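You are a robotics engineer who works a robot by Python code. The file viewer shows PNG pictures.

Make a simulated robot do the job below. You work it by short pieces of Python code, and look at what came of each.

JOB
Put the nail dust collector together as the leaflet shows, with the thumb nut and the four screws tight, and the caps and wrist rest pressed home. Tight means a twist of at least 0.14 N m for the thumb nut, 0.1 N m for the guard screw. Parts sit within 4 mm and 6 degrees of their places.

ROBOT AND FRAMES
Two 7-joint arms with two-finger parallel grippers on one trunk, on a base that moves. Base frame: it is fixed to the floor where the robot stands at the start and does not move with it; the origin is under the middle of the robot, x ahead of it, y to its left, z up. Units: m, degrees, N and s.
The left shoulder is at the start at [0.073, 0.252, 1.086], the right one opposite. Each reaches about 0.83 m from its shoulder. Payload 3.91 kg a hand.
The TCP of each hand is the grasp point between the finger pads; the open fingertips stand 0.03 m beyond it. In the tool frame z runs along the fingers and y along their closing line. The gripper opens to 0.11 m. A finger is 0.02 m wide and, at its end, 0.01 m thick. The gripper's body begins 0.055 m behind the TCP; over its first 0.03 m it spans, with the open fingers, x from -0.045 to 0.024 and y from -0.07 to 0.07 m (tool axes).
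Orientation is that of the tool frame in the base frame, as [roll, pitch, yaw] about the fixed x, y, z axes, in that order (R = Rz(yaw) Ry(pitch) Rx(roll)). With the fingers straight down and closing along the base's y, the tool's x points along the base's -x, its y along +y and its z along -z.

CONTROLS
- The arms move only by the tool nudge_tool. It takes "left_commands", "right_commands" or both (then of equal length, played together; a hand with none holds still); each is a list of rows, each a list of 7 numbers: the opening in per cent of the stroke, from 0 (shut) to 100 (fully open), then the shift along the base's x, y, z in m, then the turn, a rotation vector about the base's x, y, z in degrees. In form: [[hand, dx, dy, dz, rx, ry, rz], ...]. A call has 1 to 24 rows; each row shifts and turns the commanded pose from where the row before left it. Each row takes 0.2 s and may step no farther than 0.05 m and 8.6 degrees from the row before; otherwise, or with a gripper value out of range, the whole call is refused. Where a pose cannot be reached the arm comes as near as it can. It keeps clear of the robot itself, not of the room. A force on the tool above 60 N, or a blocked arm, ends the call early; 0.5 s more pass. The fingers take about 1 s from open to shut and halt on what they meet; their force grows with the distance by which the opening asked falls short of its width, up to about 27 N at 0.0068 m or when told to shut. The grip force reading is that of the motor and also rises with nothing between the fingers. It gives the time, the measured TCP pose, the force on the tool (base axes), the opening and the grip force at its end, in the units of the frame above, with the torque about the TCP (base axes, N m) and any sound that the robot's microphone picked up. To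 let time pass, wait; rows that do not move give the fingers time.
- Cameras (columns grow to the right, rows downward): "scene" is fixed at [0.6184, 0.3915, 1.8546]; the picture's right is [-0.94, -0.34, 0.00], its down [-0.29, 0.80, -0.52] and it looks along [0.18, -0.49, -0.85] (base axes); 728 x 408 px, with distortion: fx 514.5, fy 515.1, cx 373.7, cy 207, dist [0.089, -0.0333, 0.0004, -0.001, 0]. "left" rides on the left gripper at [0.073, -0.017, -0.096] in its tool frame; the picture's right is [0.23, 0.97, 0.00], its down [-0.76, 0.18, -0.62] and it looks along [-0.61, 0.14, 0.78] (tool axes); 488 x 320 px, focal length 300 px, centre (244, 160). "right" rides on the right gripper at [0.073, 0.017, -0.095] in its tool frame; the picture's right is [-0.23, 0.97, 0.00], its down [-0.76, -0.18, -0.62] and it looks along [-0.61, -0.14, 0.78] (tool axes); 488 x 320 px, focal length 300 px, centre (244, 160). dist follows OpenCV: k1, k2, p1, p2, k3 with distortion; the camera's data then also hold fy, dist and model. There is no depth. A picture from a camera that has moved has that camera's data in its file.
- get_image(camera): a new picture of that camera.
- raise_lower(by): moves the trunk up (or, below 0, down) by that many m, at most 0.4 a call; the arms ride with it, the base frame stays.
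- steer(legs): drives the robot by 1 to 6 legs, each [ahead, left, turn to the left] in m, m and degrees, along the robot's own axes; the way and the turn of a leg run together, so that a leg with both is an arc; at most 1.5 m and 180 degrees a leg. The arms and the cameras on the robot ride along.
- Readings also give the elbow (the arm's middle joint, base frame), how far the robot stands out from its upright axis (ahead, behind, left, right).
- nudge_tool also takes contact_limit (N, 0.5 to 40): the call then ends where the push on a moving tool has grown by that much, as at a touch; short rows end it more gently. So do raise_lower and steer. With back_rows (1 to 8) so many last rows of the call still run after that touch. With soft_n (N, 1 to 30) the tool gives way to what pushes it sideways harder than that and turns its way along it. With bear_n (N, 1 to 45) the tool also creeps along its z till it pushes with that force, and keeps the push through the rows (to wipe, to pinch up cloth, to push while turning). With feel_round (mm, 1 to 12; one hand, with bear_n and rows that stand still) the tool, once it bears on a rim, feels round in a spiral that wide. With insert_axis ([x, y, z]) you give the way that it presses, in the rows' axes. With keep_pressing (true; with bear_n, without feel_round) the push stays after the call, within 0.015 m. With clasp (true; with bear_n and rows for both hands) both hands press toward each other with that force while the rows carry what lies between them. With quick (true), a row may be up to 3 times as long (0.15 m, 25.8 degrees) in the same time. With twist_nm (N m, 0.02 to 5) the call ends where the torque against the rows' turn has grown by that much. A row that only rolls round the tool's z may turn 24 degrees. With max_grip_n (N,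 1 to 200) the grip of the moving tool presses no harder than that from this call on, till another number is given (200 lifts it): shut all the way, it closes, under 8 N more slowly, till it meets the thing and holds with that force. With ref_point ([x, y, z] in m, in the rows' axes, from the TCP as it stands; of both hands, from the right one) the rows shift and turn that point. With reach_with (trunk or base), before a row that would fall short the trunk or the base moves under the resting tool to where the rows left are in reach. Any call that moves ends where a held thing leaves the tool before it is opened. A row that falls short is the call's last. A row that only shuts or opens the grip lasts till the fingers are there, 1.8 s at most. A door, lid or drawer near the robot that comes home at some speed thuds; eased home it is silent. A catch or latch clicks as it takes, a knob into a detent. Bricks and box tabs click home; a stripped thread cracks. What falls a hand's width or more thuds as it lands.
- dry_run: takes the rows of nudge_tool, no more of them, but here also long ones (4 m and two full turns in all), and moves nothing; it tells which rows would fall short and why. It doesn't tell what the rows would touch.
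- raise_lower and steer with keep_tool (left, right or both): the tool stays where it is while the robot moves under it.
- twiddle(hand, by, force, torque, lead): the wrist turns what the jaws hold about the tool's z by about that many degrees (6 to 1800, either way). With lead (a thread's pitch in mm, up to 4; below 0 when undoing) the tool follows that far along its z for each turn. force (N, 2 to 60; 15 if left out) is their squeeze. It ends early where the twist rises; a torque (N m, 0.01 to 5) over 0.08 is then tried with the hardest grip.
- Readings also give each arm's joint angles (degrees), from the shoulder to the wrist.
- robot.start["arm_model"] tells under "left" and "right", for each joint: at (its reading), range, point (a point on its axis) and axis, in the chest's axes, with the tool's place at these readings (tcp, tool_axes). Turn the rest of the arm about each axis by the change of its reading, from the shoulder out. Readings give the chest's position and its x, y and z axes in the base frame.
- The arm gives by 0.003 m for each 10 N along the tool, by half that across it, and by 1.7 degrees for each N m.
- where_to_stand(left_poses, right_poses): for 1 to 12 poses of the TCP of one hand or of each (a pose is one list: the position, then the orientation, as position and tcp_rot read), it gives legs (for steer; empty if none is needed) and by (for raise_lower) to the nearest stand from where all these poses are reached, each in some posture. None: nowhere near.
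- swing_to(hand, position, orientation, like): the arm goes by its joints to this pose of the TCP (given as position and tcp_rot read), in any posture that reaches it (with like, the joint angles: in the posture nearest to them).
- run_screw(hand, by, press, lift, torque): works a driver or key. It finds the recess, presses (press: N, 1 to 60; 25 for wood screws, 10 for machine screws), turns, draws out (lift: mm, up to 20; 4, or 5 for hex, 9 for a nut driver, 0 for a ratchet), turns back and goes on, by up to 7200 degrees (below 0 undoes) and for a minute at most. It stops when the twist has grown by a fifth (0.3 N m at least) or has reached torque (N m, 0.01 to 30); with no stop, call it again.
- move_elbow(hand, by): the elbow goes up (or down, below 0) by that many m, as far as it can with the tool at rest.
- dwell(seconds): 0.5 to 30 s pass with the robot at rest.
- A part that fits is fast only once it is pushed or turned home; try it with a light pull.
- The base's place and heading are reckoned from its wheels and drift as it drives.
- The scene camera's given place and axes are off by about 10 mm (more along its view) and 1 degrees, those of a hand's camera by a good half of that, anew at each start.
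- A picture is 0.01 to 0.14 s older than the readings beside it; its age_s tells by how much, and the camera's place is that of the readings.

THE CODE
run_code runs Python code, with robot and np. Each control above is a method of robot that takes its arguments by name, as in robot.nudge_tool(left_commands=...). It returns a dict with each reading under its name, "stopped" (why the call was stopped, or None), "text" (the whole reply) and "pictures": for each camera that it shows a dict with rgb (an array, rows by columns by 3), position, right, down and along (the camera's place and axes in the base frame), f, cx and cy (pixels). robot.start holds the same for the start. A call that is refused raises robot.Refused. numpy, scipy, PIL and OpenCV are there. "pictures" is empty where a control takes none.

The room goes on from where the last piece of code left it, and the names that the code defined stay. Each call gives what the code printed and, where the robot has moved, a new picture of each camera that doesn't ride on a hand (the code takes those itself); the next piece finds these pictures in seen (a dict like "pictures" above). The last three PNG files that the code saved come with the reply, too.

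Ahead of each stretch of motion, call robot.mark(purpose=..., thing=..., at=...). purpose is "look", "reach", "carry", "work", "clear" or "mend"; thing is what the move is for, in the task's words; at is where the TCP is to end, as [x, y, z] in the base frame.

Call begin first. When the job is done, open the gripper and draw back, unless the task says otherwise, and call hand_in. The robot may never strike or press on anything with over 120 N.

Request:
begin()

```text
The code runs in /workdir/runs/start0.
time_s: 0.0
left_position: [0.4706, 0.1012, 1.1683]
left_tcp_rot: [180.0, 0.1, 179.9]
left_wrist_force: [-0.7, 0.0, -0.2]
left_torque: [-0.04, 0.0, -0.02]
left_width: 0.1101
left_grasp_force: 0.0
left_joint angles: [143.8, 22.8, -73.4, 87.1, -67.9, 115.2, -107.4]
left_elbow: [0.3619, 0.3547, 1.218]
right_position: [0.335, -0.2705, 1.2083]
right_tcp_rot: [180.0, 0.1, -179.8]
right_wrist_force: [0.3, 1.1, 0.3]
right_torque: [0.02, -0.01, 0.02]
right_width: 0.1101
right_grasp_force: 0.1
right_joint angles: [27.7, 135.5, 41.0, 112.1, 145.5, -96.9, 44.5]
right_elbow: [0.1099, -0.4692, 1.3363]
trunk travel left (down, up): [-0.35, 0.164]
robot x, y, heading: [-0.0009, -0.0013, 0.1]
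stands out: [0.517, 0.306, 0.428, 0.552]
chest position: [0.0561, -0.0003, 1.0963]
chest axes: [[0.8595, 0.0, -0.5112], [0.0, 1.0, 0.0], [0.5112, 0.0, 0.8595]]
at 0 s; pictures: scene
```

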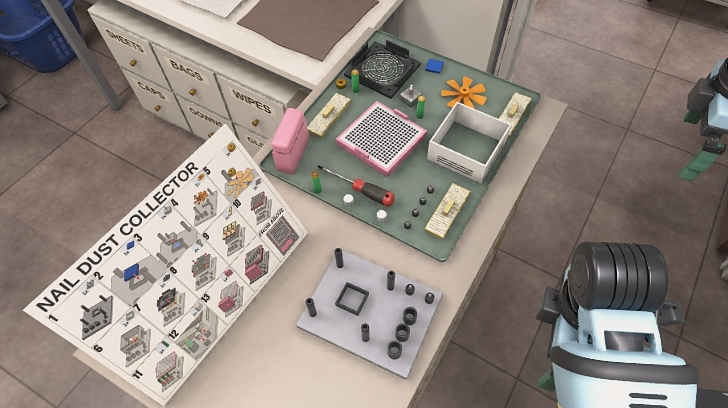

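```python
import numpy as np, cv2, json
from PIL import Image
print(robot.start.keys())
for k,v in robot.start.items():
    if k not in ('pictures','text'): print(k, v)
print(robot.start['pictures'].keys())
p=robot.start['pictures']['scene']
print({k:v for k,v in p.items() if k!='rgb'})
def save(rgb,name,s=1,box=None):
    im=Image.fromarray(np.asarray(rgb).astype(np.uint8))
    if box: im=im.crop(box)
    im=im.resize((int(im.width*s),int(im.height*s)),Image.BICUBIC)
    im.save(name)
save(p['rgb'],'scene0.png',2.5)
L=robot.get_image(camera='left'); R=robot.get_image(camera='right')
print(L.keys()); print(L['text'])
for nm,r in (('left',L),('right',R)):
    q=r['pictures'][nm]; print({k:v for k,v in q.items() if k!='rgb'})
    save(q['rgb'],nm+'0.png',2)
```

```text
dict_keys(['stopped', 'text', 'time_s', 'left_position', 'left_tcp_rot', 'left_wrist_force', 'left_torque', 'left_width', 'left_grasp_force', 'left_joint angles', 'left_elbow', 'right_position', 'right_tcp_rot', 'right_wrist_force', 'right_torque', 'right_width', 'right_grasp_force', 'right_joint angles', 'right_elbow', 'trunk travel left (down, up)', 'robot x, y, heading', 'stands out', 'chest position', 'chest axes', 'pictures', 'arm_model'])
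stopped None
time_s 0.0
left_position [0.4706, 0.1012, 1.1683]
left_tcp_rot [180.0, 0.1, 179.9]
left_wrist_force [-0.7, 0.0, -0.2]
left_torque [-0.04, 0.0, -0.02]
left_width 0.1101
left_grasp_force 0.0
left_joint angles [143.8, 22.8, -73.4, 87.1, -67.9, 115.2, -107.4]
left_elbow [0.3619, 0.3547, 1.218]
right_position [0.335, -0.2705, 1.2083]
right_tcp_rot [180.0, 0.1, -179.8]
right_wrist_force [0.3, 1.1, 0.3]
right_torque [0.02, -0.01, 0.02]
right_width 0.1101
right_grasp_force 0.1
right_joint angles [27.7, 135.5, 41.0, 112.1, 145.5, -96.9, 44.5]
right_elbow [0.1099, -0.4692, 1.3363]
trunk travel left (down, up) [-0.35, 0.164]
robot x, y, heading [-0.0009, -0.0013, 0.1]
stands out [0.517, 0.306, 0.428, 0.552]
chest position [0.0561, -0.0003, 1.0963]
chest axes [[0.8595, 0.0, -0.5112], [0.0, 1.0, 0.0], [0.5112, 0.0, 0.8595]]
arm_model {'left': {'at': [143.81, 22.76, -73.42, 87.14, -67.9, 115.16, -107.43], 'range': [[-66.0, 170.0], [-23.0, 147.0], [-147.0, 147.0], [2.0, 144.0], [-164.0, 164.0], [-115.0, 115.0], [-172.0, 172.0]], 'point': [[0.02, 0.182, 0.0], [0.02, 0.252, 0.0], [0.0744, 0.2906, 0.0743], [0.2008, 0.3542, 0.2617], [0.2187, 0.2823, 0.3329], [0.222, 0.1019, 0.4383], [0.2501, 0.1019, 0.391]], 'axis': [[0.0, -1.0, 0.0], [-0.8071, 0.0, 0.5904], [-0.5444, -0.3869, -0.7443], [0.8387, -0.2632, -0.4767], [-0.0158, 0.8634, -0.5043], [0.8199, 0.2999, 0.4877], [-0.5113, 0.0002, 0.8594]], 'slides': [False, False, False, False, False, False, False], 'tcp': [0.3192, 0.1019, 0.275], 'tool_axes': [[-0.8594, -0.0004, -0.5113], [-0.0002, 1.0, -0.0004], [0.5113, -0.0002, -0.8594]]}, 'right': {'at': [27.74, 135.51, 40.98, 112.08, 145.48, -96.91, 44.53], 'range': [[-66.0, 170.0], [-23.0, 147.0], [-147.0, 147.0], [2.0, 144.0], [-164.0, 164.0], [-115.0, 115.0], [-172.0, 172.0]], 'point':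 [[0.02, -0.182, 0.0], [0.02, -0.252, 0.0], [-0.0132, -0.322, 0.063], [-0.0769, -0.4712, 0.2329], [-0.0273, -0.4169, 0.3047], [0.0866, -0.2713, 0.4019], [0.1148, -0.2713, 0.3546]], 'axis': [[0.0, -1.0, 0.0], [-0.885, 0.0, -0.4655], [-0.3321, -0.7008, 0.6313], [-0.8267, 0.5385, 0.163], [0.5457, 0.6969, 0.4653], [0.6035, -0.7121, 0.3588], [0.5115, 0.0006, -0.8593]], 'slides': [False, False, False, False, False, False, False], 'tcp': [0.1838, -0.2712, 0.2386], 'tool_axes': [[-0.8593, -0.0011, -0.5115], [-0.0012, 1.0, -0.0001], [0.5115, 0.0006, -0.8593]]}}
dict_keys(['scene', 'right', 'left'])
{'position': array([0.6184, 0.3915, 1.8546]), 'right': array([-0.9401, -0.3409,  0.    ]), 'down': array([-0.2909,  0.8024, -0.5211]), 'along': array([ 0.1776, -0.4899, -0.8535]), 'f': 514.5, 'cx': 373.7, 'cy': 207.0, 'fy': 515.1, 'dist': array([ 0.089 , -0.0333,  0.0004, -0.001 ,  0.    ]), 'model': 'radial', 'age_s': 0.091}
dict_keys(['stopped', 'text', 'taken', 'pictures'])
taken
{'position': array([0.3983, 0.0841, 1.2663]), 'right': array([-2.264e-01,  9.741e-01,  4.000e-04]), 'down': array([0.7614, 0.1766, 0.6237]), 'along': array([ 0.6075,  0.1415, -0.7817]), 'f': 299.6, 'cx': 244.0, 'cy': 160.0, 'age_s': 0.109}
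{'position': array([ 0.2628, -0.2553,  1.3023]), 'right': array([0.2259, 0.9742, 0.001 ]), 'down': array([ 0.7609, -0.177 ,  0.6242]), 'along': array([ 0.6083, -0.1402, -0.7813]), 'f': 299.6, 'cx': 244.0, 'cy': 160.0, 'age_s': 0.085}
at 0 s; pictures: scene0.png, left0.png, right0.png
```

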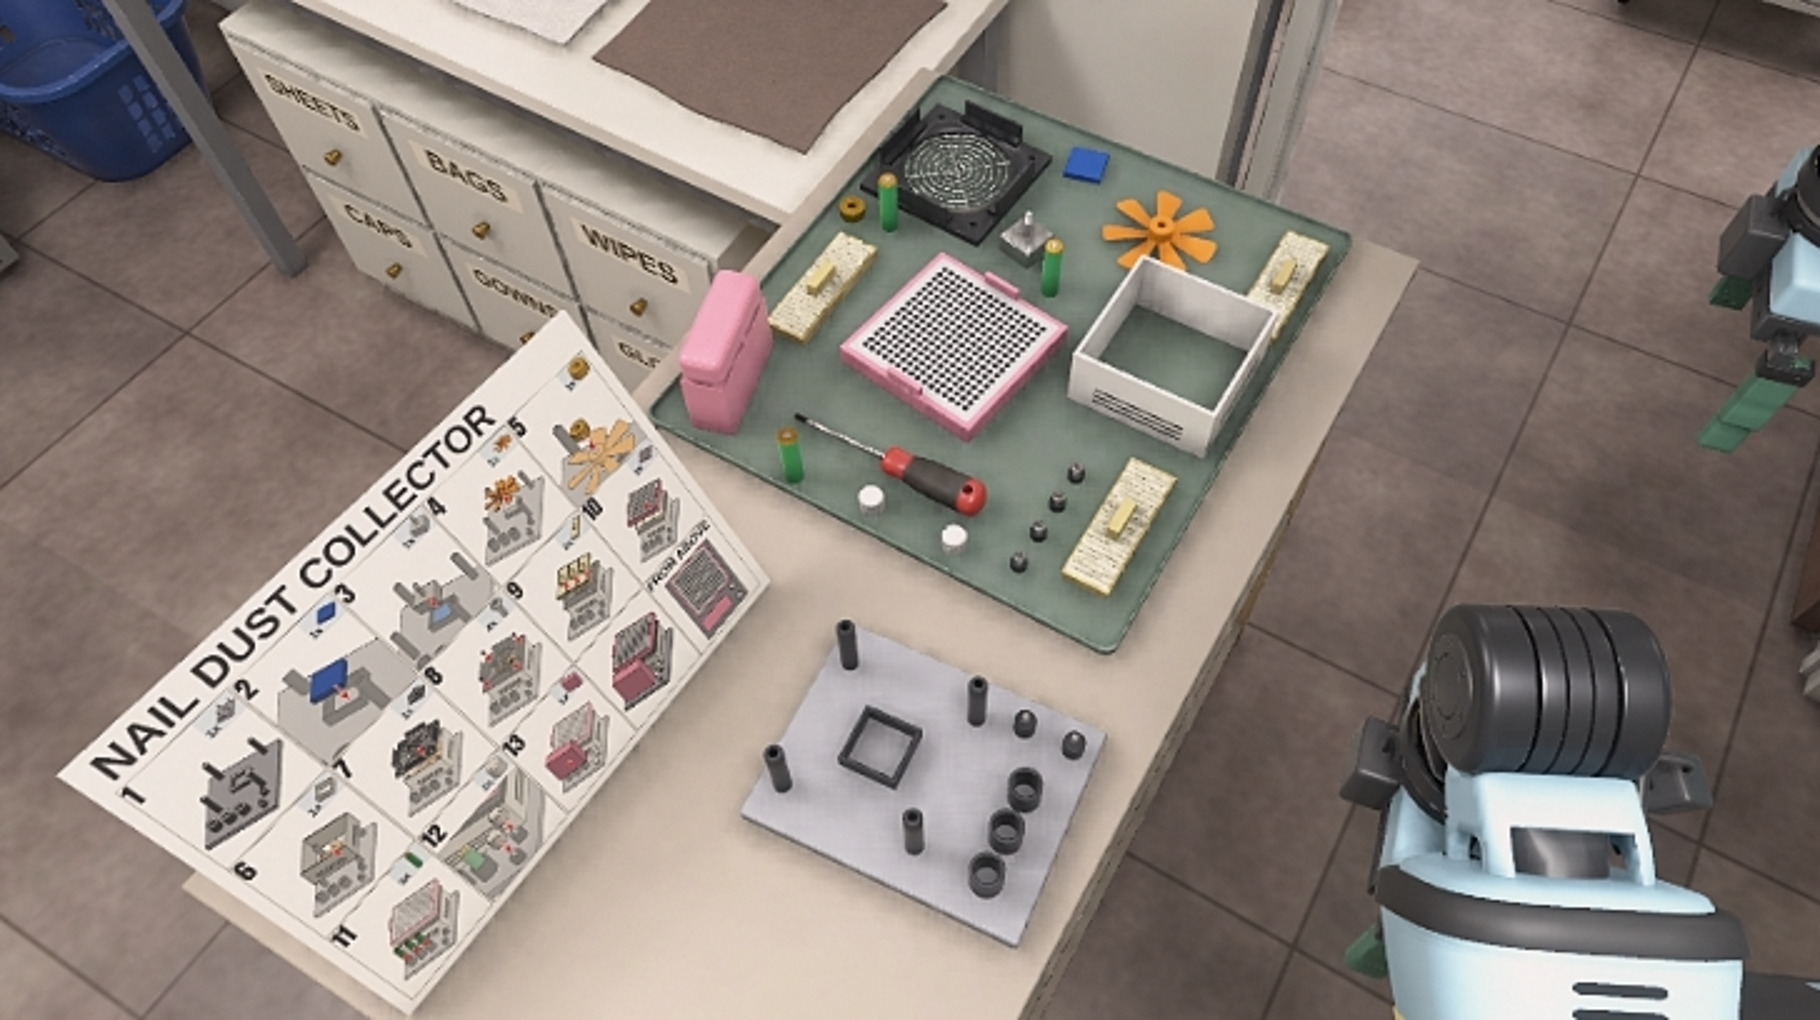

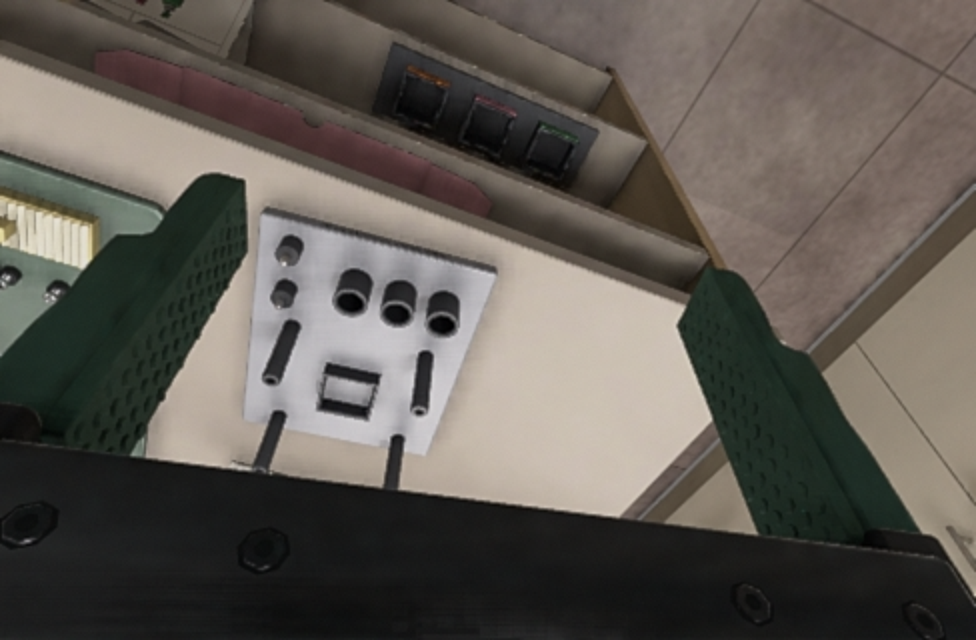

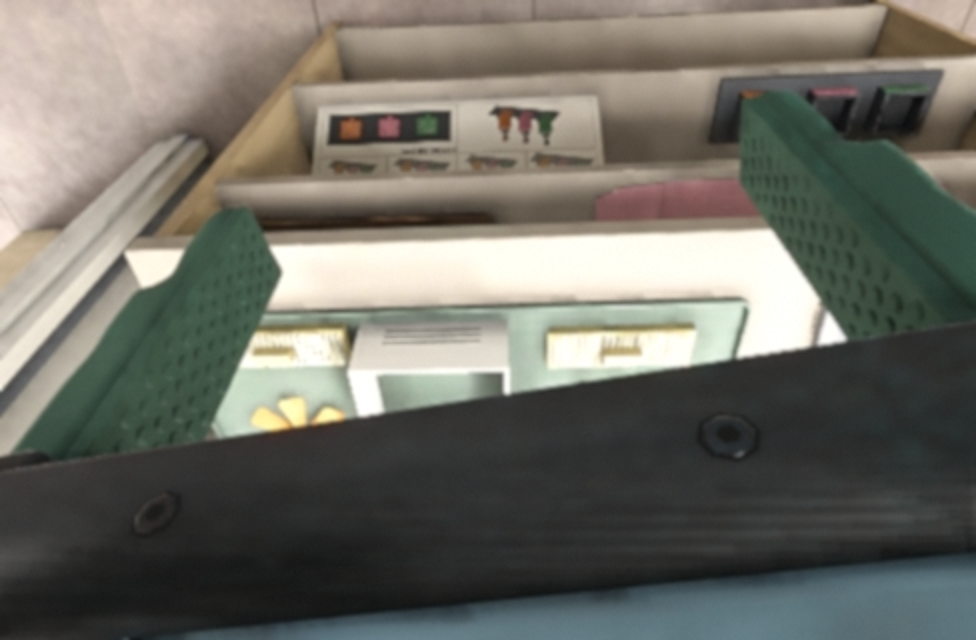

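```python
def grab(cam,n=8):
    ims=[];q=None
    for i in range(n):
        q=robot.get_image(camera=cam)['pictures'][cam]; ims.append(q['rgb'].astype(np.float32))
    q=dict(q); q['rgb']=np.mean(ims,0); return q
S0=grab('scene',16)
print(np.abs(S0['rgb']-p['rgb']).mean())
src=np.float32([[58,776],[564,311],[770,582],[411,1014]])/2.5-0.3
W,H=1700,1100
M=cv2.getPerspectiveTransform(src,np.float32([[0,0],[W,0],[W,H],[0,H]]))
out=cv2.warpPerspective(S0['rgb'],M,(W,H),flags=cv2.INTER_LANCZOS4)
save(np.clip(out,0,255),'leaf.png')
save(np.clip(S0['rgb'],0,255),'tray.png',5,(250,20,560,275))
save(np.clip(S0['rgb'],0,255),'plate.png',7,(280,235,460,390))
```

```text
0.62971604
at 0 s; pictures: leaf.png, tray.png, plate.png
```

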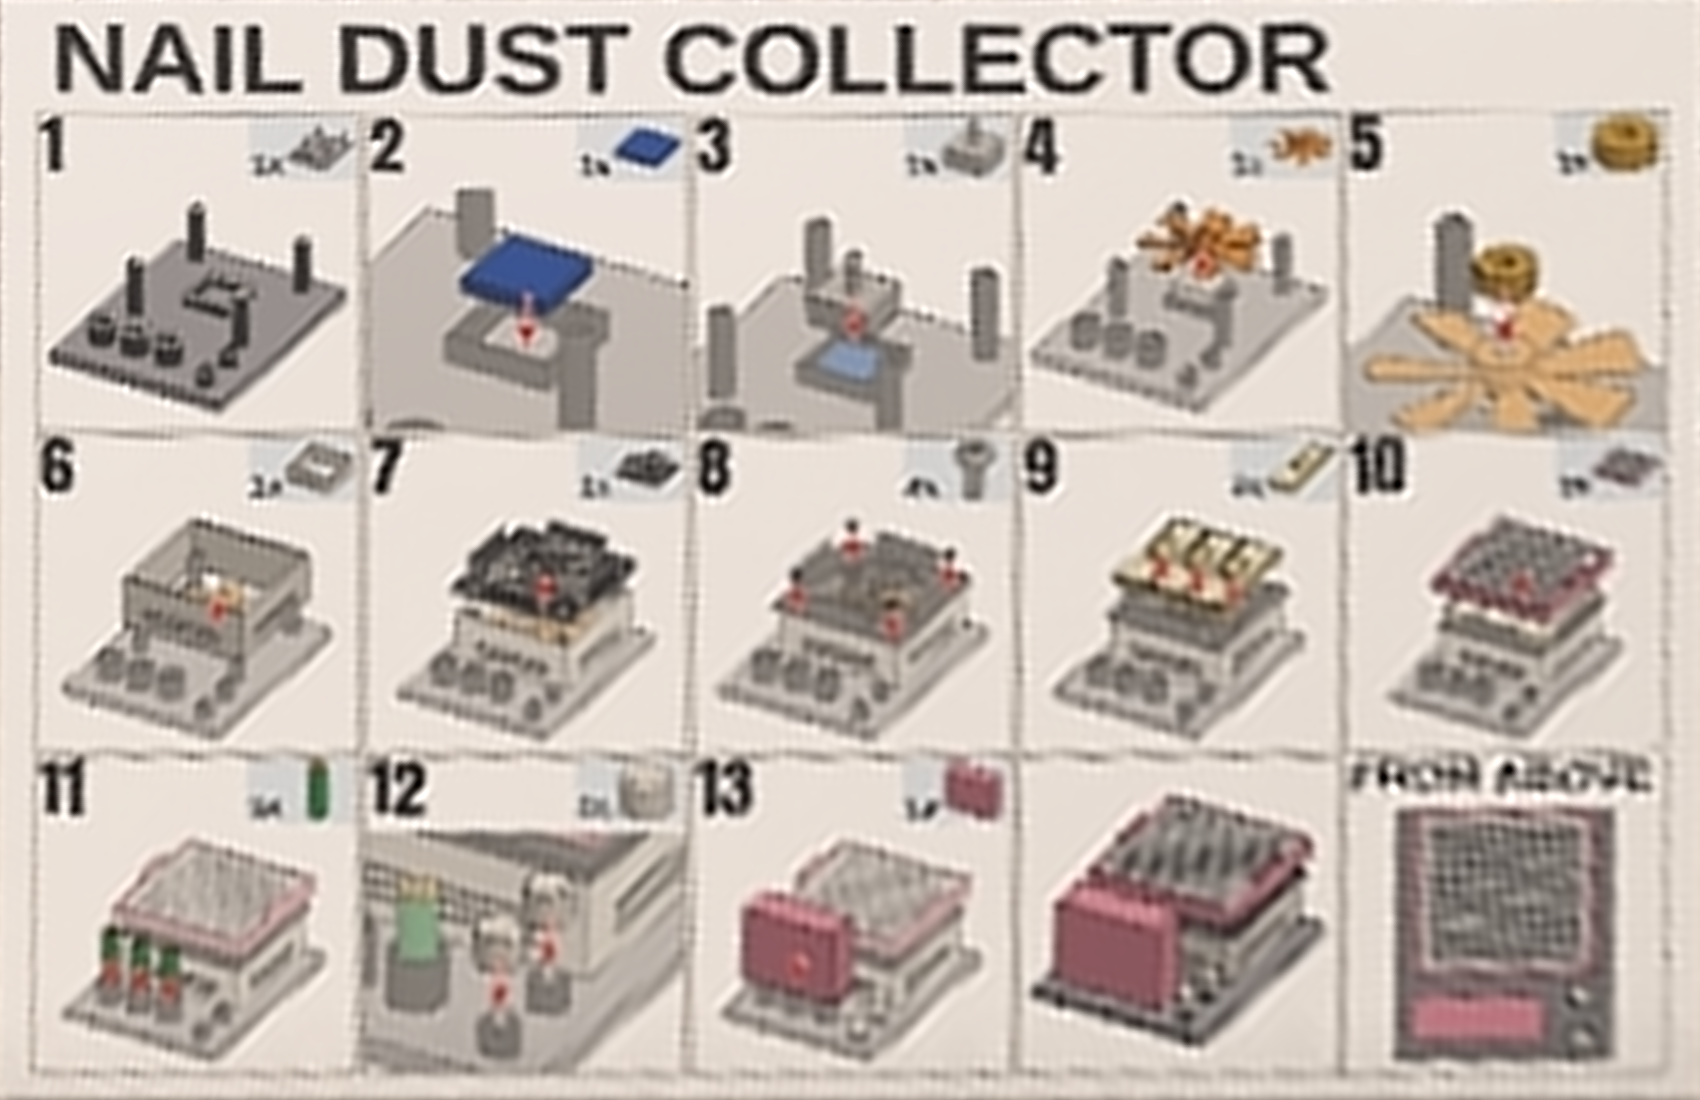

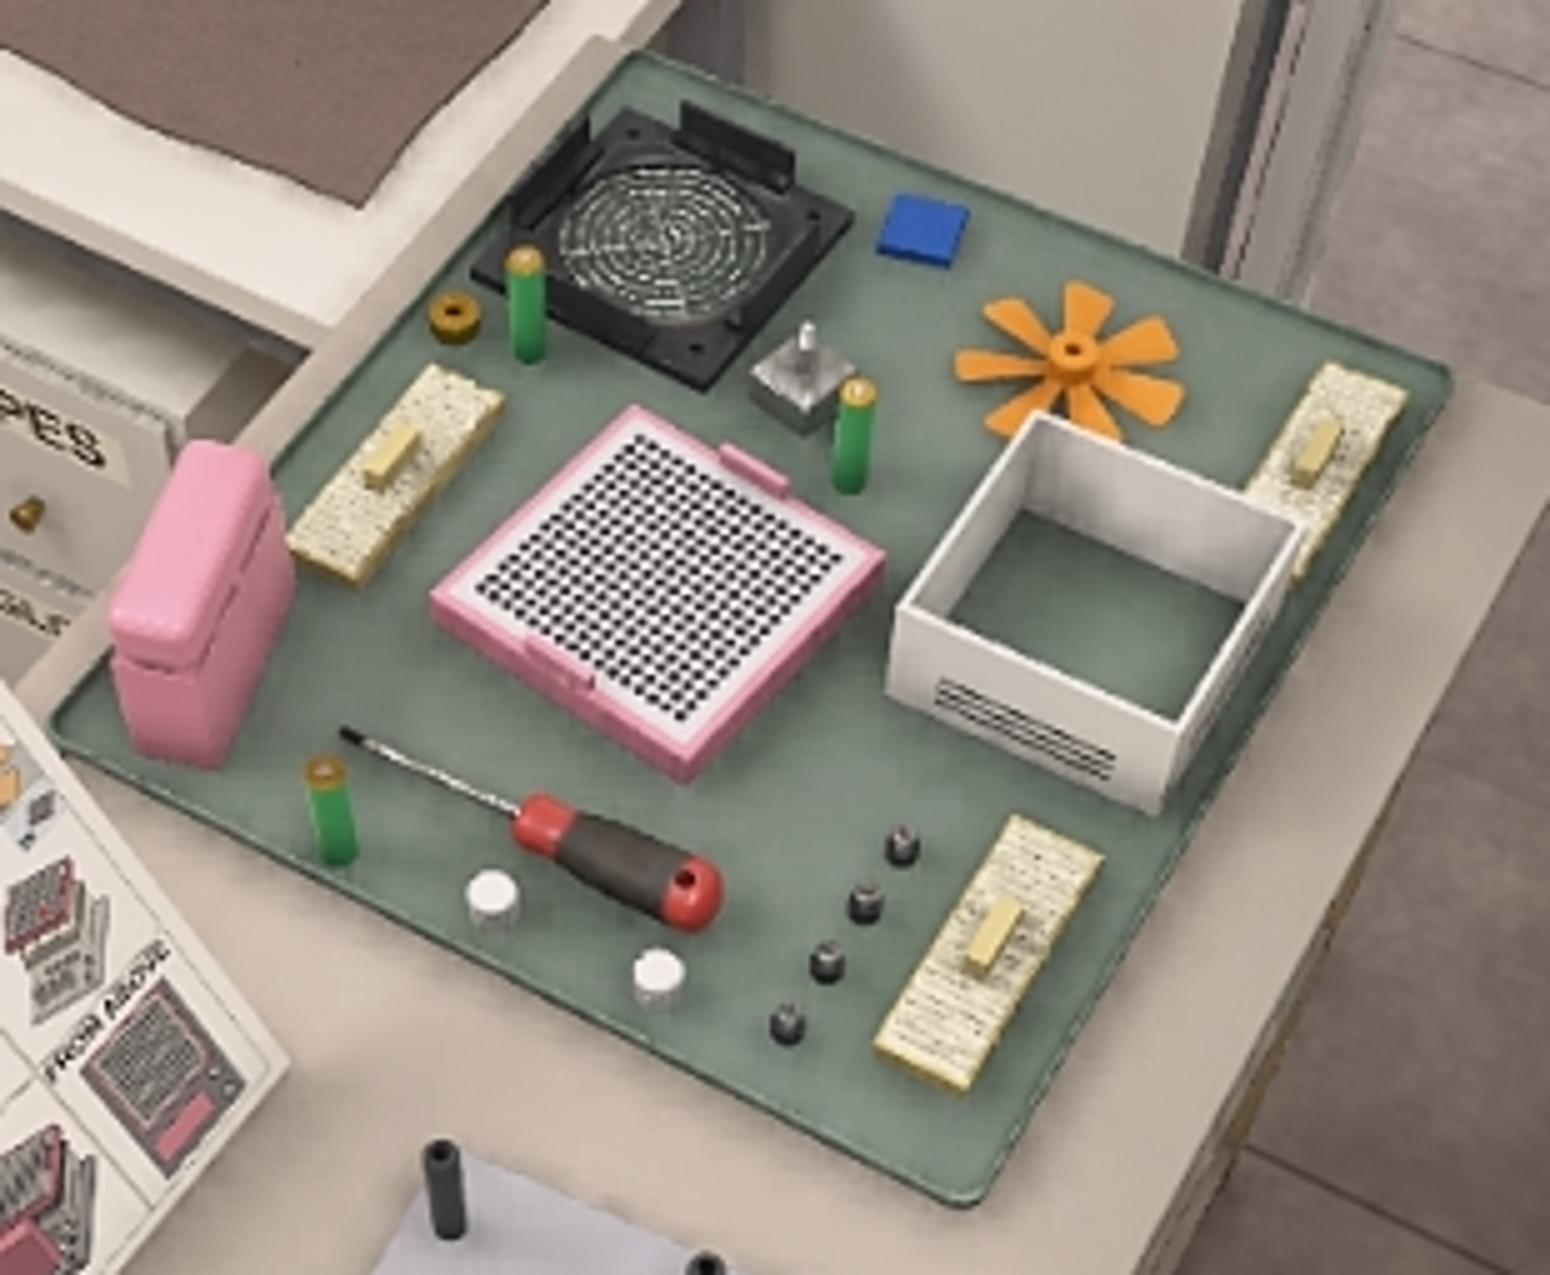

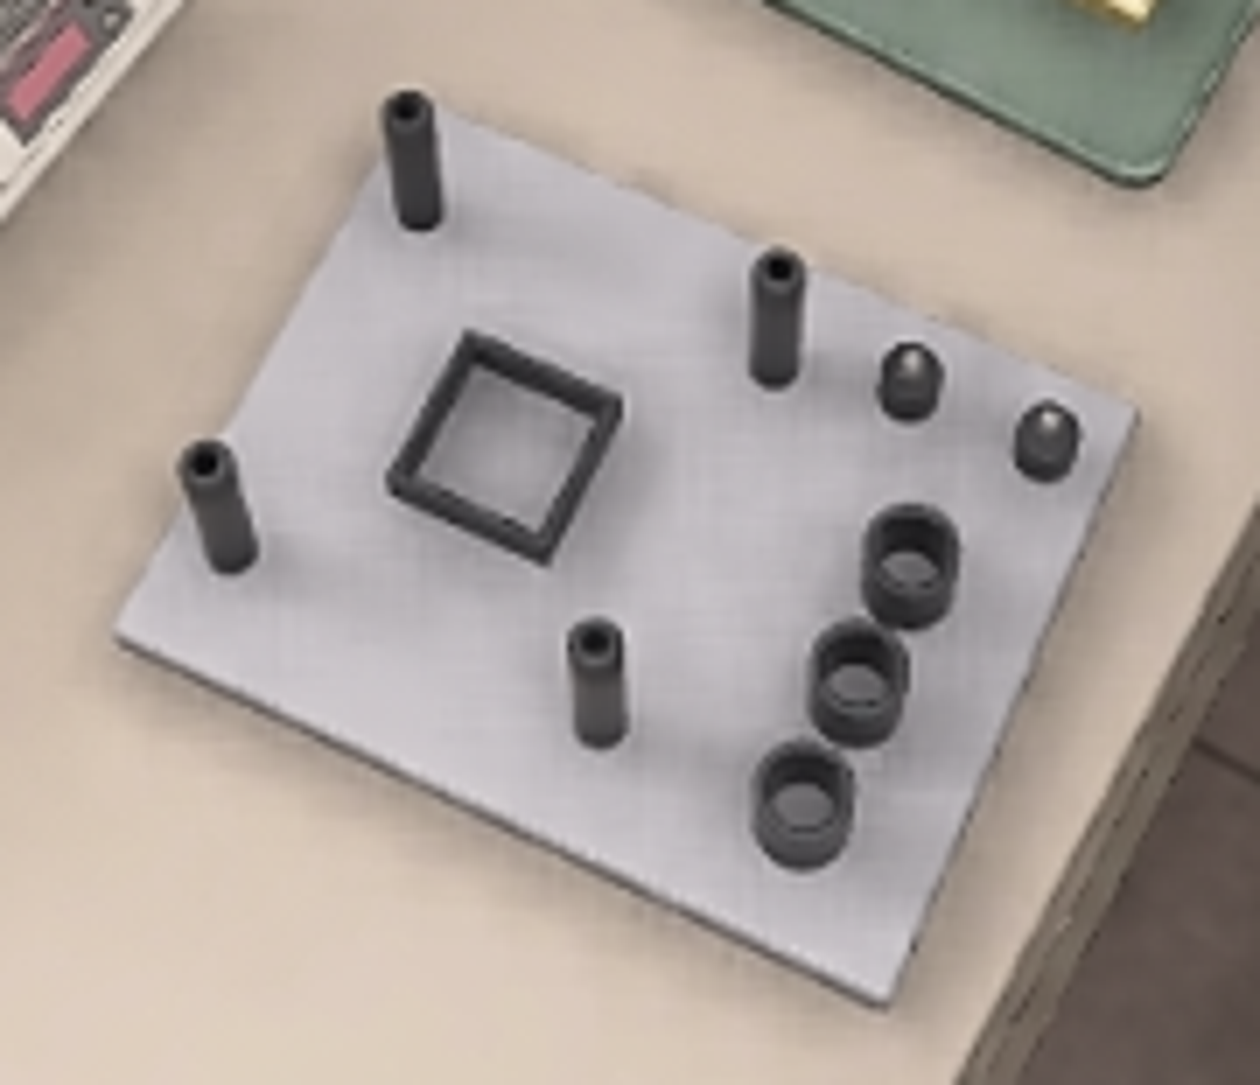

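```python
from scipy.spatial.transform import Rotation as Rot
from scipy.optimize import least_squares
np.set_printoptions(precision=4,suppress=True,linewidth=160)
def Rcam(c):
    return np.stack([c['right'],c['down'],c['along']],1)
def ray(c,uv):
    u,v=uv
    fy=c.get('fy',c['f'])
    if c.get('dist') is not None:
        K=np.array([[c['f'],0,c['cx']],[0,fy,c['cy']],[0,0,1.]])
        x,y=cv2.undistortPoints(np.array([[[u,v]]],float),K,np.array(c['dist'],float))[0,0]
    else: x,y=(u-c['cx'])/c['f'],(v-c['cy'])/fy
    d=Rcam(c)@np.array([x,y,1.]); return d/np.linalg.norm(d)
def proj(c,P):
    P=np.atleast_2d(np.array(P,float)); q=(P-c['position'])@Rcam(c)
    x,y=q[:,0]/q[:,2],q[:,1]/q[:,2]
    if c.get('dist') is not None:
        k1,k2,p1,p2,k3=c['dist']; r2=x*x+y*y; k=1+k1*r2+k2*r2**2+k3*r2**3
        x,y=x*k+2*p1*x*y+p2*(r2+2*x*x), y*k+p1*(r2+2*y*y)+2*p2*x*y
    o=np.stack([x*c['f']+c['cx'],y*c.get('fy',c['f'])+c['cy']],1)
    return o
def onz(c,uv,z):
    d=ray(c,uv); return c['position']+d*(z-c['position'][2])/d[2]
def tri(obs):
    A=np.zeros((3,3));b=np.zeros(3)
    for c,uv in obs:
        d=ray(c,uv);Pm=np.eye(3)-np.outer(d,d);A+=Pm;b+=Pm@c['position']
    X=np.linalg.solve(A,b)
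    return X,[float(np.linalg.norm(np.cross(X-c['position'],ray(c,uv)))) for c,uv in obs]
L0=grab('left',8); R0=grab('right',8)
from PIL import ImageDraw
def zoom(c,box,s,name,pts=None,grid=10,gamma=1.0):
    a=np.clip(c['rgb'],0,255)
    if gamma!=1: a=255*(a/255)**gamma
    im=Image.fromarray(a.astype(np.uint8)).crop(box); im=im.resize((int(im.width*s),int(im.height*s)),Image.BICUBIC)
    d=ImageDraw.Draw(im)
    if grid:
        for u in range((box[0]//grid+1)*grid,box[2],grid):
            x=(u-box[0]+.5)*s; d.line([x,0,x,8],fill=(255,0,0)); d.text((x+2,8),str(u),fill=(255,0,0))
        for v in range((box[1]//grid+1)*grid,box[3],grid):
            y=(v-box[1]+.5)*s; d.line([0,y,8,y],fill=(255,0,0)); d.text((10,y-5),str(v),fill=(255,0,0))
    if pts is not None:
        for u,v in np.atleast_2d(pts):
            x,y=(u-box[0]+.5)*s,(v-box[1]+.5)*s
            d.line([x-4,y,x+4,y],fill=(255,0,255)); d.line([x,y-4,x,y+4],fill=(255,0,255))
    im.save(name)
def uz(xy,box,s): return (xy[0]/s+box[0]-.5, xy[1]/s+box[1]-.5)
zoom(L0,(110,90,260,250),7,'l.png')
b=(280,235,460,390)
sc={'c1':(1137,410),'c2':(886,998),'p1':(778,268),'p2':(596,641),'pin1':(1050,418),'pin2':(912,360),'c3':(115,632)}
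lc={'c1':(265,208),'c2':(496,272),'p1':(271,379),'p2':(420,410),'pin1':(287,259),'pin2':(281,302),'c3':(425,455)}
for k in sc:
    print(k,tri([(S0,uz(sc[k],b,7)),(L0,uz(lc[k],(0,0),2))]))
```

```text
c1 (array([ 0.6238, -0.0198,  0.8953]), [0.001660605691226781, 0.0016606056912267042])
c2 (array([0.6436, 0.1515, 0.8847]), [0.0049937463070664125, 0.004993746307066396])
p1 (array([0.7256, 0.0011, 0.9565]), [0.0010259814291636445, 0.0010259814291636432])
p2 (array([0.7372, 0.1115, 0.9519]), [0.0024162899683273214, 0.0024162899683272143])
pin1 (array([0.6454, 0.0014, 0.9197]), [0.001343363814016483, 0.0013433638140166368])
pin2 (array([ 0.6864, -0.0029,  0.9167]), [0.001207170002370681, 0.0012071700023706593])
c3 (array([0.8717, 0.1325, 0.8852]), [0.0032220328772371715, 0.003222032877237127])
at 0 s; pictures: l.png
```

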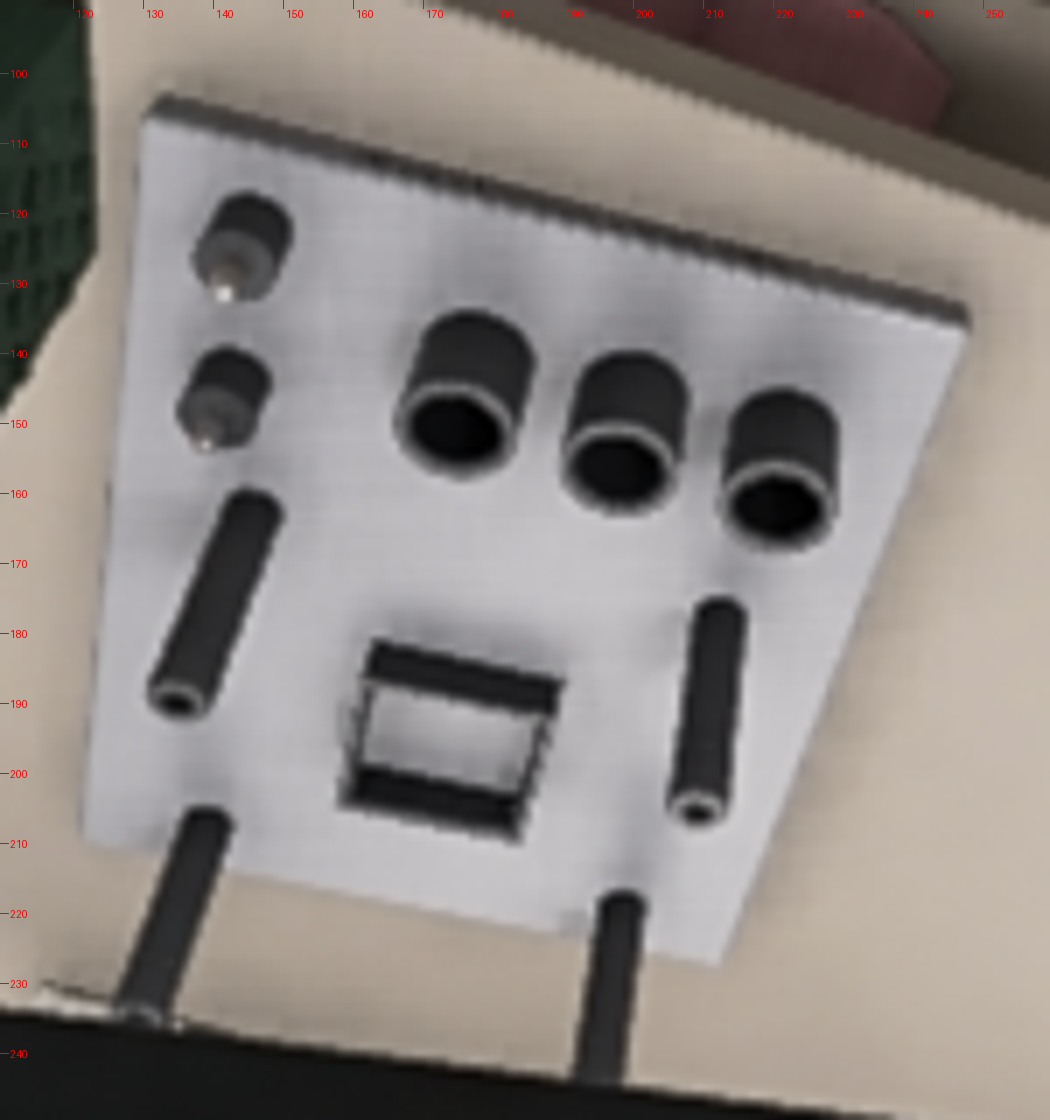

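```python
tb=(250,20,560,275)
def T(x,y): return uz((x,y),tb,5)
zt=0.888
items={'pad':(923,230,0.005),'motor shaft top':(808,327,0.04),'motor base':(805,375,0.018),'fan hub':(1074,350,0.018),'nut':(455,312,0.012),
'bat1 base':(528,352,0),'bat1 top':(525,260,0.06),'bat2 base':(851,482,0),'bat2 top':(857,392,0.06),'bat3 base':(337,852,0),'bat3 top':(325,772,.06),
'cap1':(493,890,0.015),'cap2':(659,970,0.015),'s1':(902,845,0.005),'s2':(866,903,.005),'s3':(827,962,.005),'s4':(787,1025,.005),
'f1':(393,455,.02),'f2':(1320,450,.02),'f3':(995,933,.02),'drv tip':(342,733,.005),'drv end':(720,900,.015),
'h1':(897,605,.06),'h2':(1176,732,.06),'h3':(1308,522,.06),'h4':(1037,410,.06),'hb1':(886,692,0),'hb2':(1158,813,0),
'g1':(433,593,.015),'g2':(687,762,.015),'g3':(886,553,.015),'g4':(636,404,.015),
'gu1':(472,268,.004),'gu2':(706,387,.004),'gu3':(855,210,.004),'gu4':(625,108,.004),
'wr b1':(135,755,0),'wr b2':(220,768,0),'wr b3':(294,590,0),
'tray1':(50,730,.005),'tray2':(975,1210,.005),'tray3':(1455,370,.005),'tray4':(635,48,.005)}
for k,(x,y,h) in items.items(): print(k,onz(S0,T(x,y),zt+h))
for k,uv in {'edge1':(1418,262),'edge2':(1020,1020),'leafL':(411,1014),'leafR':(770,582),'far':(185,882)}.items(): print(k,onz(S0,uz(uv,(0,0),2.5),0.885))
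```

```text
pad [ 0.8175 -0.6204  0.893 ]
motor shaft top [ 0.8444 -0.5012  0.928 ]
motor base [ 0.8412 -0.4912  0.906 ]
fan hub [ 0.7203 -0.552   0.906 ]
nut [ 1.0227 -0.4769  0.9   ]
bat1 base [ 0.9827 -0.4749  0.888 ]
bat1 top [ 0.9831 -0.4771  0.948 ]
bat2 base [ 0.8025 -0.4484  0.888 ]
bat2 top [ 0.805  -0.4501  0.948 ]
bat3 base [ 0.9546 -0.1621  0.888 ]
bat3 top [ 0.9547 -0.1637  0.948 ]
cap1 [ 0.8774 -0.1585  0.903 ]
cap2 [ 0.7955 -0.1449  0.903 ]
s1 [ 0.7168 -0.2488  0.893 ]
s2 [ 0.7229 -0.2141  0.893 ]
s3 [ 0.7299 -0.1793  0.893 ]
s4 [ 0.7366 -0.1434  0.893 ]
f1 [ 1.0125 -0.3715  0.908 ]
f2 [ 0.5919 -0.526   0.908 ]
f3 [ 0.6646 -0.2089  0.908 ]
drv tip [ 0.9765 -0.2201  0.893 ]
drv end [ 0.7823 -0.1875  0.903 ]
h1 [ 0.7503 -0.3346  0.948 ]
h2 [ 0.6169 -0.3084  0.948 ]
h3 [ 0.5889 -0.443   0.948 ]
h4 [ 0.7222 -0.4677  0.948 ]
hb1 [ 0.7489 -0.3316  0.888 ]
hb2 [ 0.6138 -0.308   0.888 ]
g1 [ 0.9643 -0.303   0.903 ]
g2 [ 0.82   -0.2522  0.903 ]
g3 [ 0.7708 -0.3989  0.903 ]
g4 [ 0.9146 -0.4473  0.903 ]
gu1 [ 1.0293 -0.516   0.892 ]
gu2 [ 0.8888 -0.4797  0.892 ]
gu3 [ 0.8555 -0.6235  0.892 ]
gu4 [ 0.9952 -0.6547  0.892 ]
wr b1 [ 1.0623 -0.1794  0.888 ]
wr b2 [ 1.0228 -0.1861  0.888 ]
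wr b3 [ 1.0328 -0.2929  0.888 ]
tray1 [ 1.1023 -0.1759  0.893 ]
tray2 [ 0.6373 -0.0869  0.893 ]
tray3 [ 0.5399 -0.6143  0.893 ]
tray4 [ 1.0057 -0.6998  0.893 ]
edge1 [ 0.4722 -0.6078  0.885 ]
edge2 [0.6227 0.204  0.885 ]
leafL [1.0272 0.3422 0.885 ]
leafR [ 0.9317 -0.0572  0.885 ]
far [1.2314 0.3158 0.885 ]
at 0 s; pictures: none, as the robot has not moved
```

```python
def P(x,y,z,yaw=170): return [x,y,z,180,0,yaw]
tests={
'R plate':dict(right_poses=[P(.79,.05,.93)]),
'R nut':dict(right_poses=[P(1.02,-.477,.92)]),
'L nut':dict(left_poses=[P(1.02,-.477,.92)]),
'R far':dict(right_poses=[P(1.2,-.25,.92,180)]),
'R all':dict(right_poses=[P(.79,.05,.93),P(.84,.11,1.1),P(1.02,-.477,.92),P(.82,-.62,.92),P(1.045,-.235,.97),P(.94,-.567,.92),P(.59,-.526,.93)]),
'L all':dict(left_poses=[P(.79,.05,.93),P(.84,.11,1.1),P(1.02,-.477,.92),P(.82,-.62,.92),P(1.045,-.235,.97),P(.94,-.567,.92),P(.59,-.526,.93)]),
'R all + L plate':dict(left_poses=[P(.79,.05,.93)],right_poses=[P(.79,.05,.93),P(.84,.11,1.1),P(1.02,-.477,.92),P(.82,-.62,.92),P(1.045,-.235,.97),P(.94,-.567,.92),P(.59,-.526,.93)]),
}
for k,a in tests.items():
    try:
        r=robot.where_to_stand(**a); print(k,{x:y for x,y in r.items() if x not in('pictures',)})
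    except Exception as e: print(k,e)
r=robot.dry_run(right_commands=[[100,.4,0,-.28,0,0,0],[100,.05,0,0,0,0,0],[100,.1,0,0,0,0,0]]); print(r['text'])
```

```text
R plate {'stopped': None, 'text': 'legs: [[0.225, 0.15, 0.0]]\nby: 0.0', 'legs': [[0.225, 0.15, 0.0]], 'by': 0.0}
R nut {'stopped': None, 'text': 'legs: [[0.225, -0.375, 0.0], [0.0, 0.0, 60.0]]\nby: 0.0', 'legs': [[0.225, -0.375, 0.0], [0.0, 0.0, 60.0]], 'by': 0.0}
L nut {'stopped': None, 'text': 'legs: [[0.225, -0.45, 0.0], [0.0, 0.0, -60.0]]\nby: 0.0', 'legs': [[0.225, -0.45, 0.0], [0.0, 0.0, -60.0]], 'by': 0.0}
R far {'stopped': None, 'text': 'legs: None\nby: None', 'legs': None, 'by': None}
R all {'stopped': None, 'text': 'legs: [[0.3, 0.0, 0.0], [0.0, 0.0, 30.0]]\nby: 0.0', 'legs': [[0.3, 0.0, 0.0], [0.0, 0.0, 30.0]], 'by': 0.0}
L all {'stopped': None, 'text': 'legs: [[0.225, -0.3, 0.0], [0.0, 0.0, -60.0]]\nby: 0.0', 'legs': [[0.225, -0.3, 0.0], [0.0, 0.0, -60.0]], 'by': 0.0}
R all + L plate {'stopped': None, 'text': 'legs: None\nby: None', 'legs': None, 'by': None}
right hand would fall short: row 1, 2, 3 (row 1: joint 2 at its end (1 is at the shoulder); short by 0.123 m and 0.0 degrees; no clear posture reaches the last pose from here; it does with the base 0.3 m ahead and 0.0 to the left; with reach_with the robot looks for a place from which the rows are in reach)
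at 0 s; pictures: scene
```

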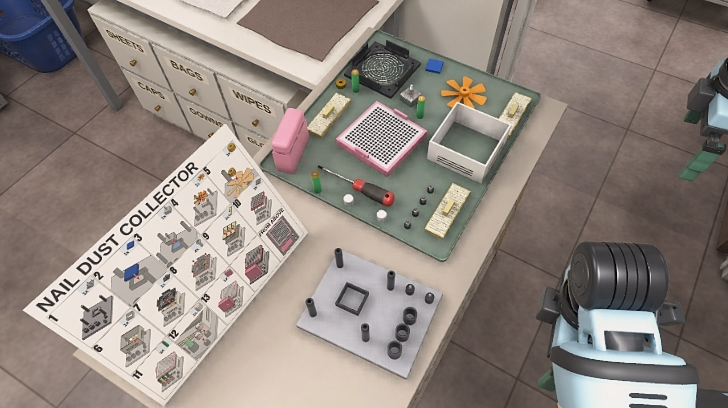

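```python
for x in (.62,.66,.70,.74,.78,.82,.86):
    r=robot.dry_run(left_commands=[[100,x-.4706,.15,.93-1.1683,0,0,0]]); print(x,r['text'])
for x in (.8,.9,.95,1.0,1.05,1.1,1.15):
    r=robot.where_to_stand(left_poses=[P(x,0,.93)],right_poses=[P(x-.09,-.5,.93)]); print(x,r['text'].replace('\n',' '))
zoom(S0,(380,0,728,200),4,'a.png',grid=20)
zoom(R0,(0,0,488,240),3,'b.png',grid=20)
```

```text
0.62 every row is in reach
0.66 every row is in reach
0.7 every row is in reach
0.74 left hand would fall short: row 1 (row 1: joint 7 at its end (1 is at the shoulder); short by 0.037 m and 0.0 degrees; no clear posture reaches the last pose from here; it does with the base 0.1 m ahead and 0.0 to the left; it does with the tool turned by [0.0, -30.0, 0.0] degrees about the base axes; with reach_with the robot looks for a place from which the rows are in reach)
0.78 left hand would fall short: row 1 (row 1: the arm is stretched; short by 0.094 m and 0.0 degrees; no clear posture reaches the last pose from here; it does with the base 0.2 m ahead and 0.0 to the left; with reach_with the robot looks for a place from which the rows are in reach)
0.82 left hand would fall short: row 1 (row 1: the arm is stretched; short by 0.146 m and 0.0 degrees; no clear posture reaches the last pose from here; it does with the base 0.2 m ahead and 0.0 to the left; with reach_with the robot looks for a place from which the rows are in reach)
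0.86 left hand would fall short: row 1 (row 1: the arm is stretched; short by 0.195 m and 0.0 degrees; no clear posture reaches the last pose from here; it does with the base 0.2 m ahead and 0.0 to the left; with reach_with the robot looks for a place from which the rows are in reach)
0.8 legs: [[0.225, -0.15, 0.0]] by: 0.0
0.9 legs: [[0.3, 0.0, 0.0], [0.0, 0.0, -15.0]] by: 0.0
0.95 legs: [[0.3, 0.0, 0.0], [0.0, 0.0, -15.0]] by: 0.0
1.0 legs: None by: None
1.05 legs: None by: None
1.1 legs: None by: None
1.15 legs: None by: None
at 0 s; pictures: scene, a.png, b.png
```

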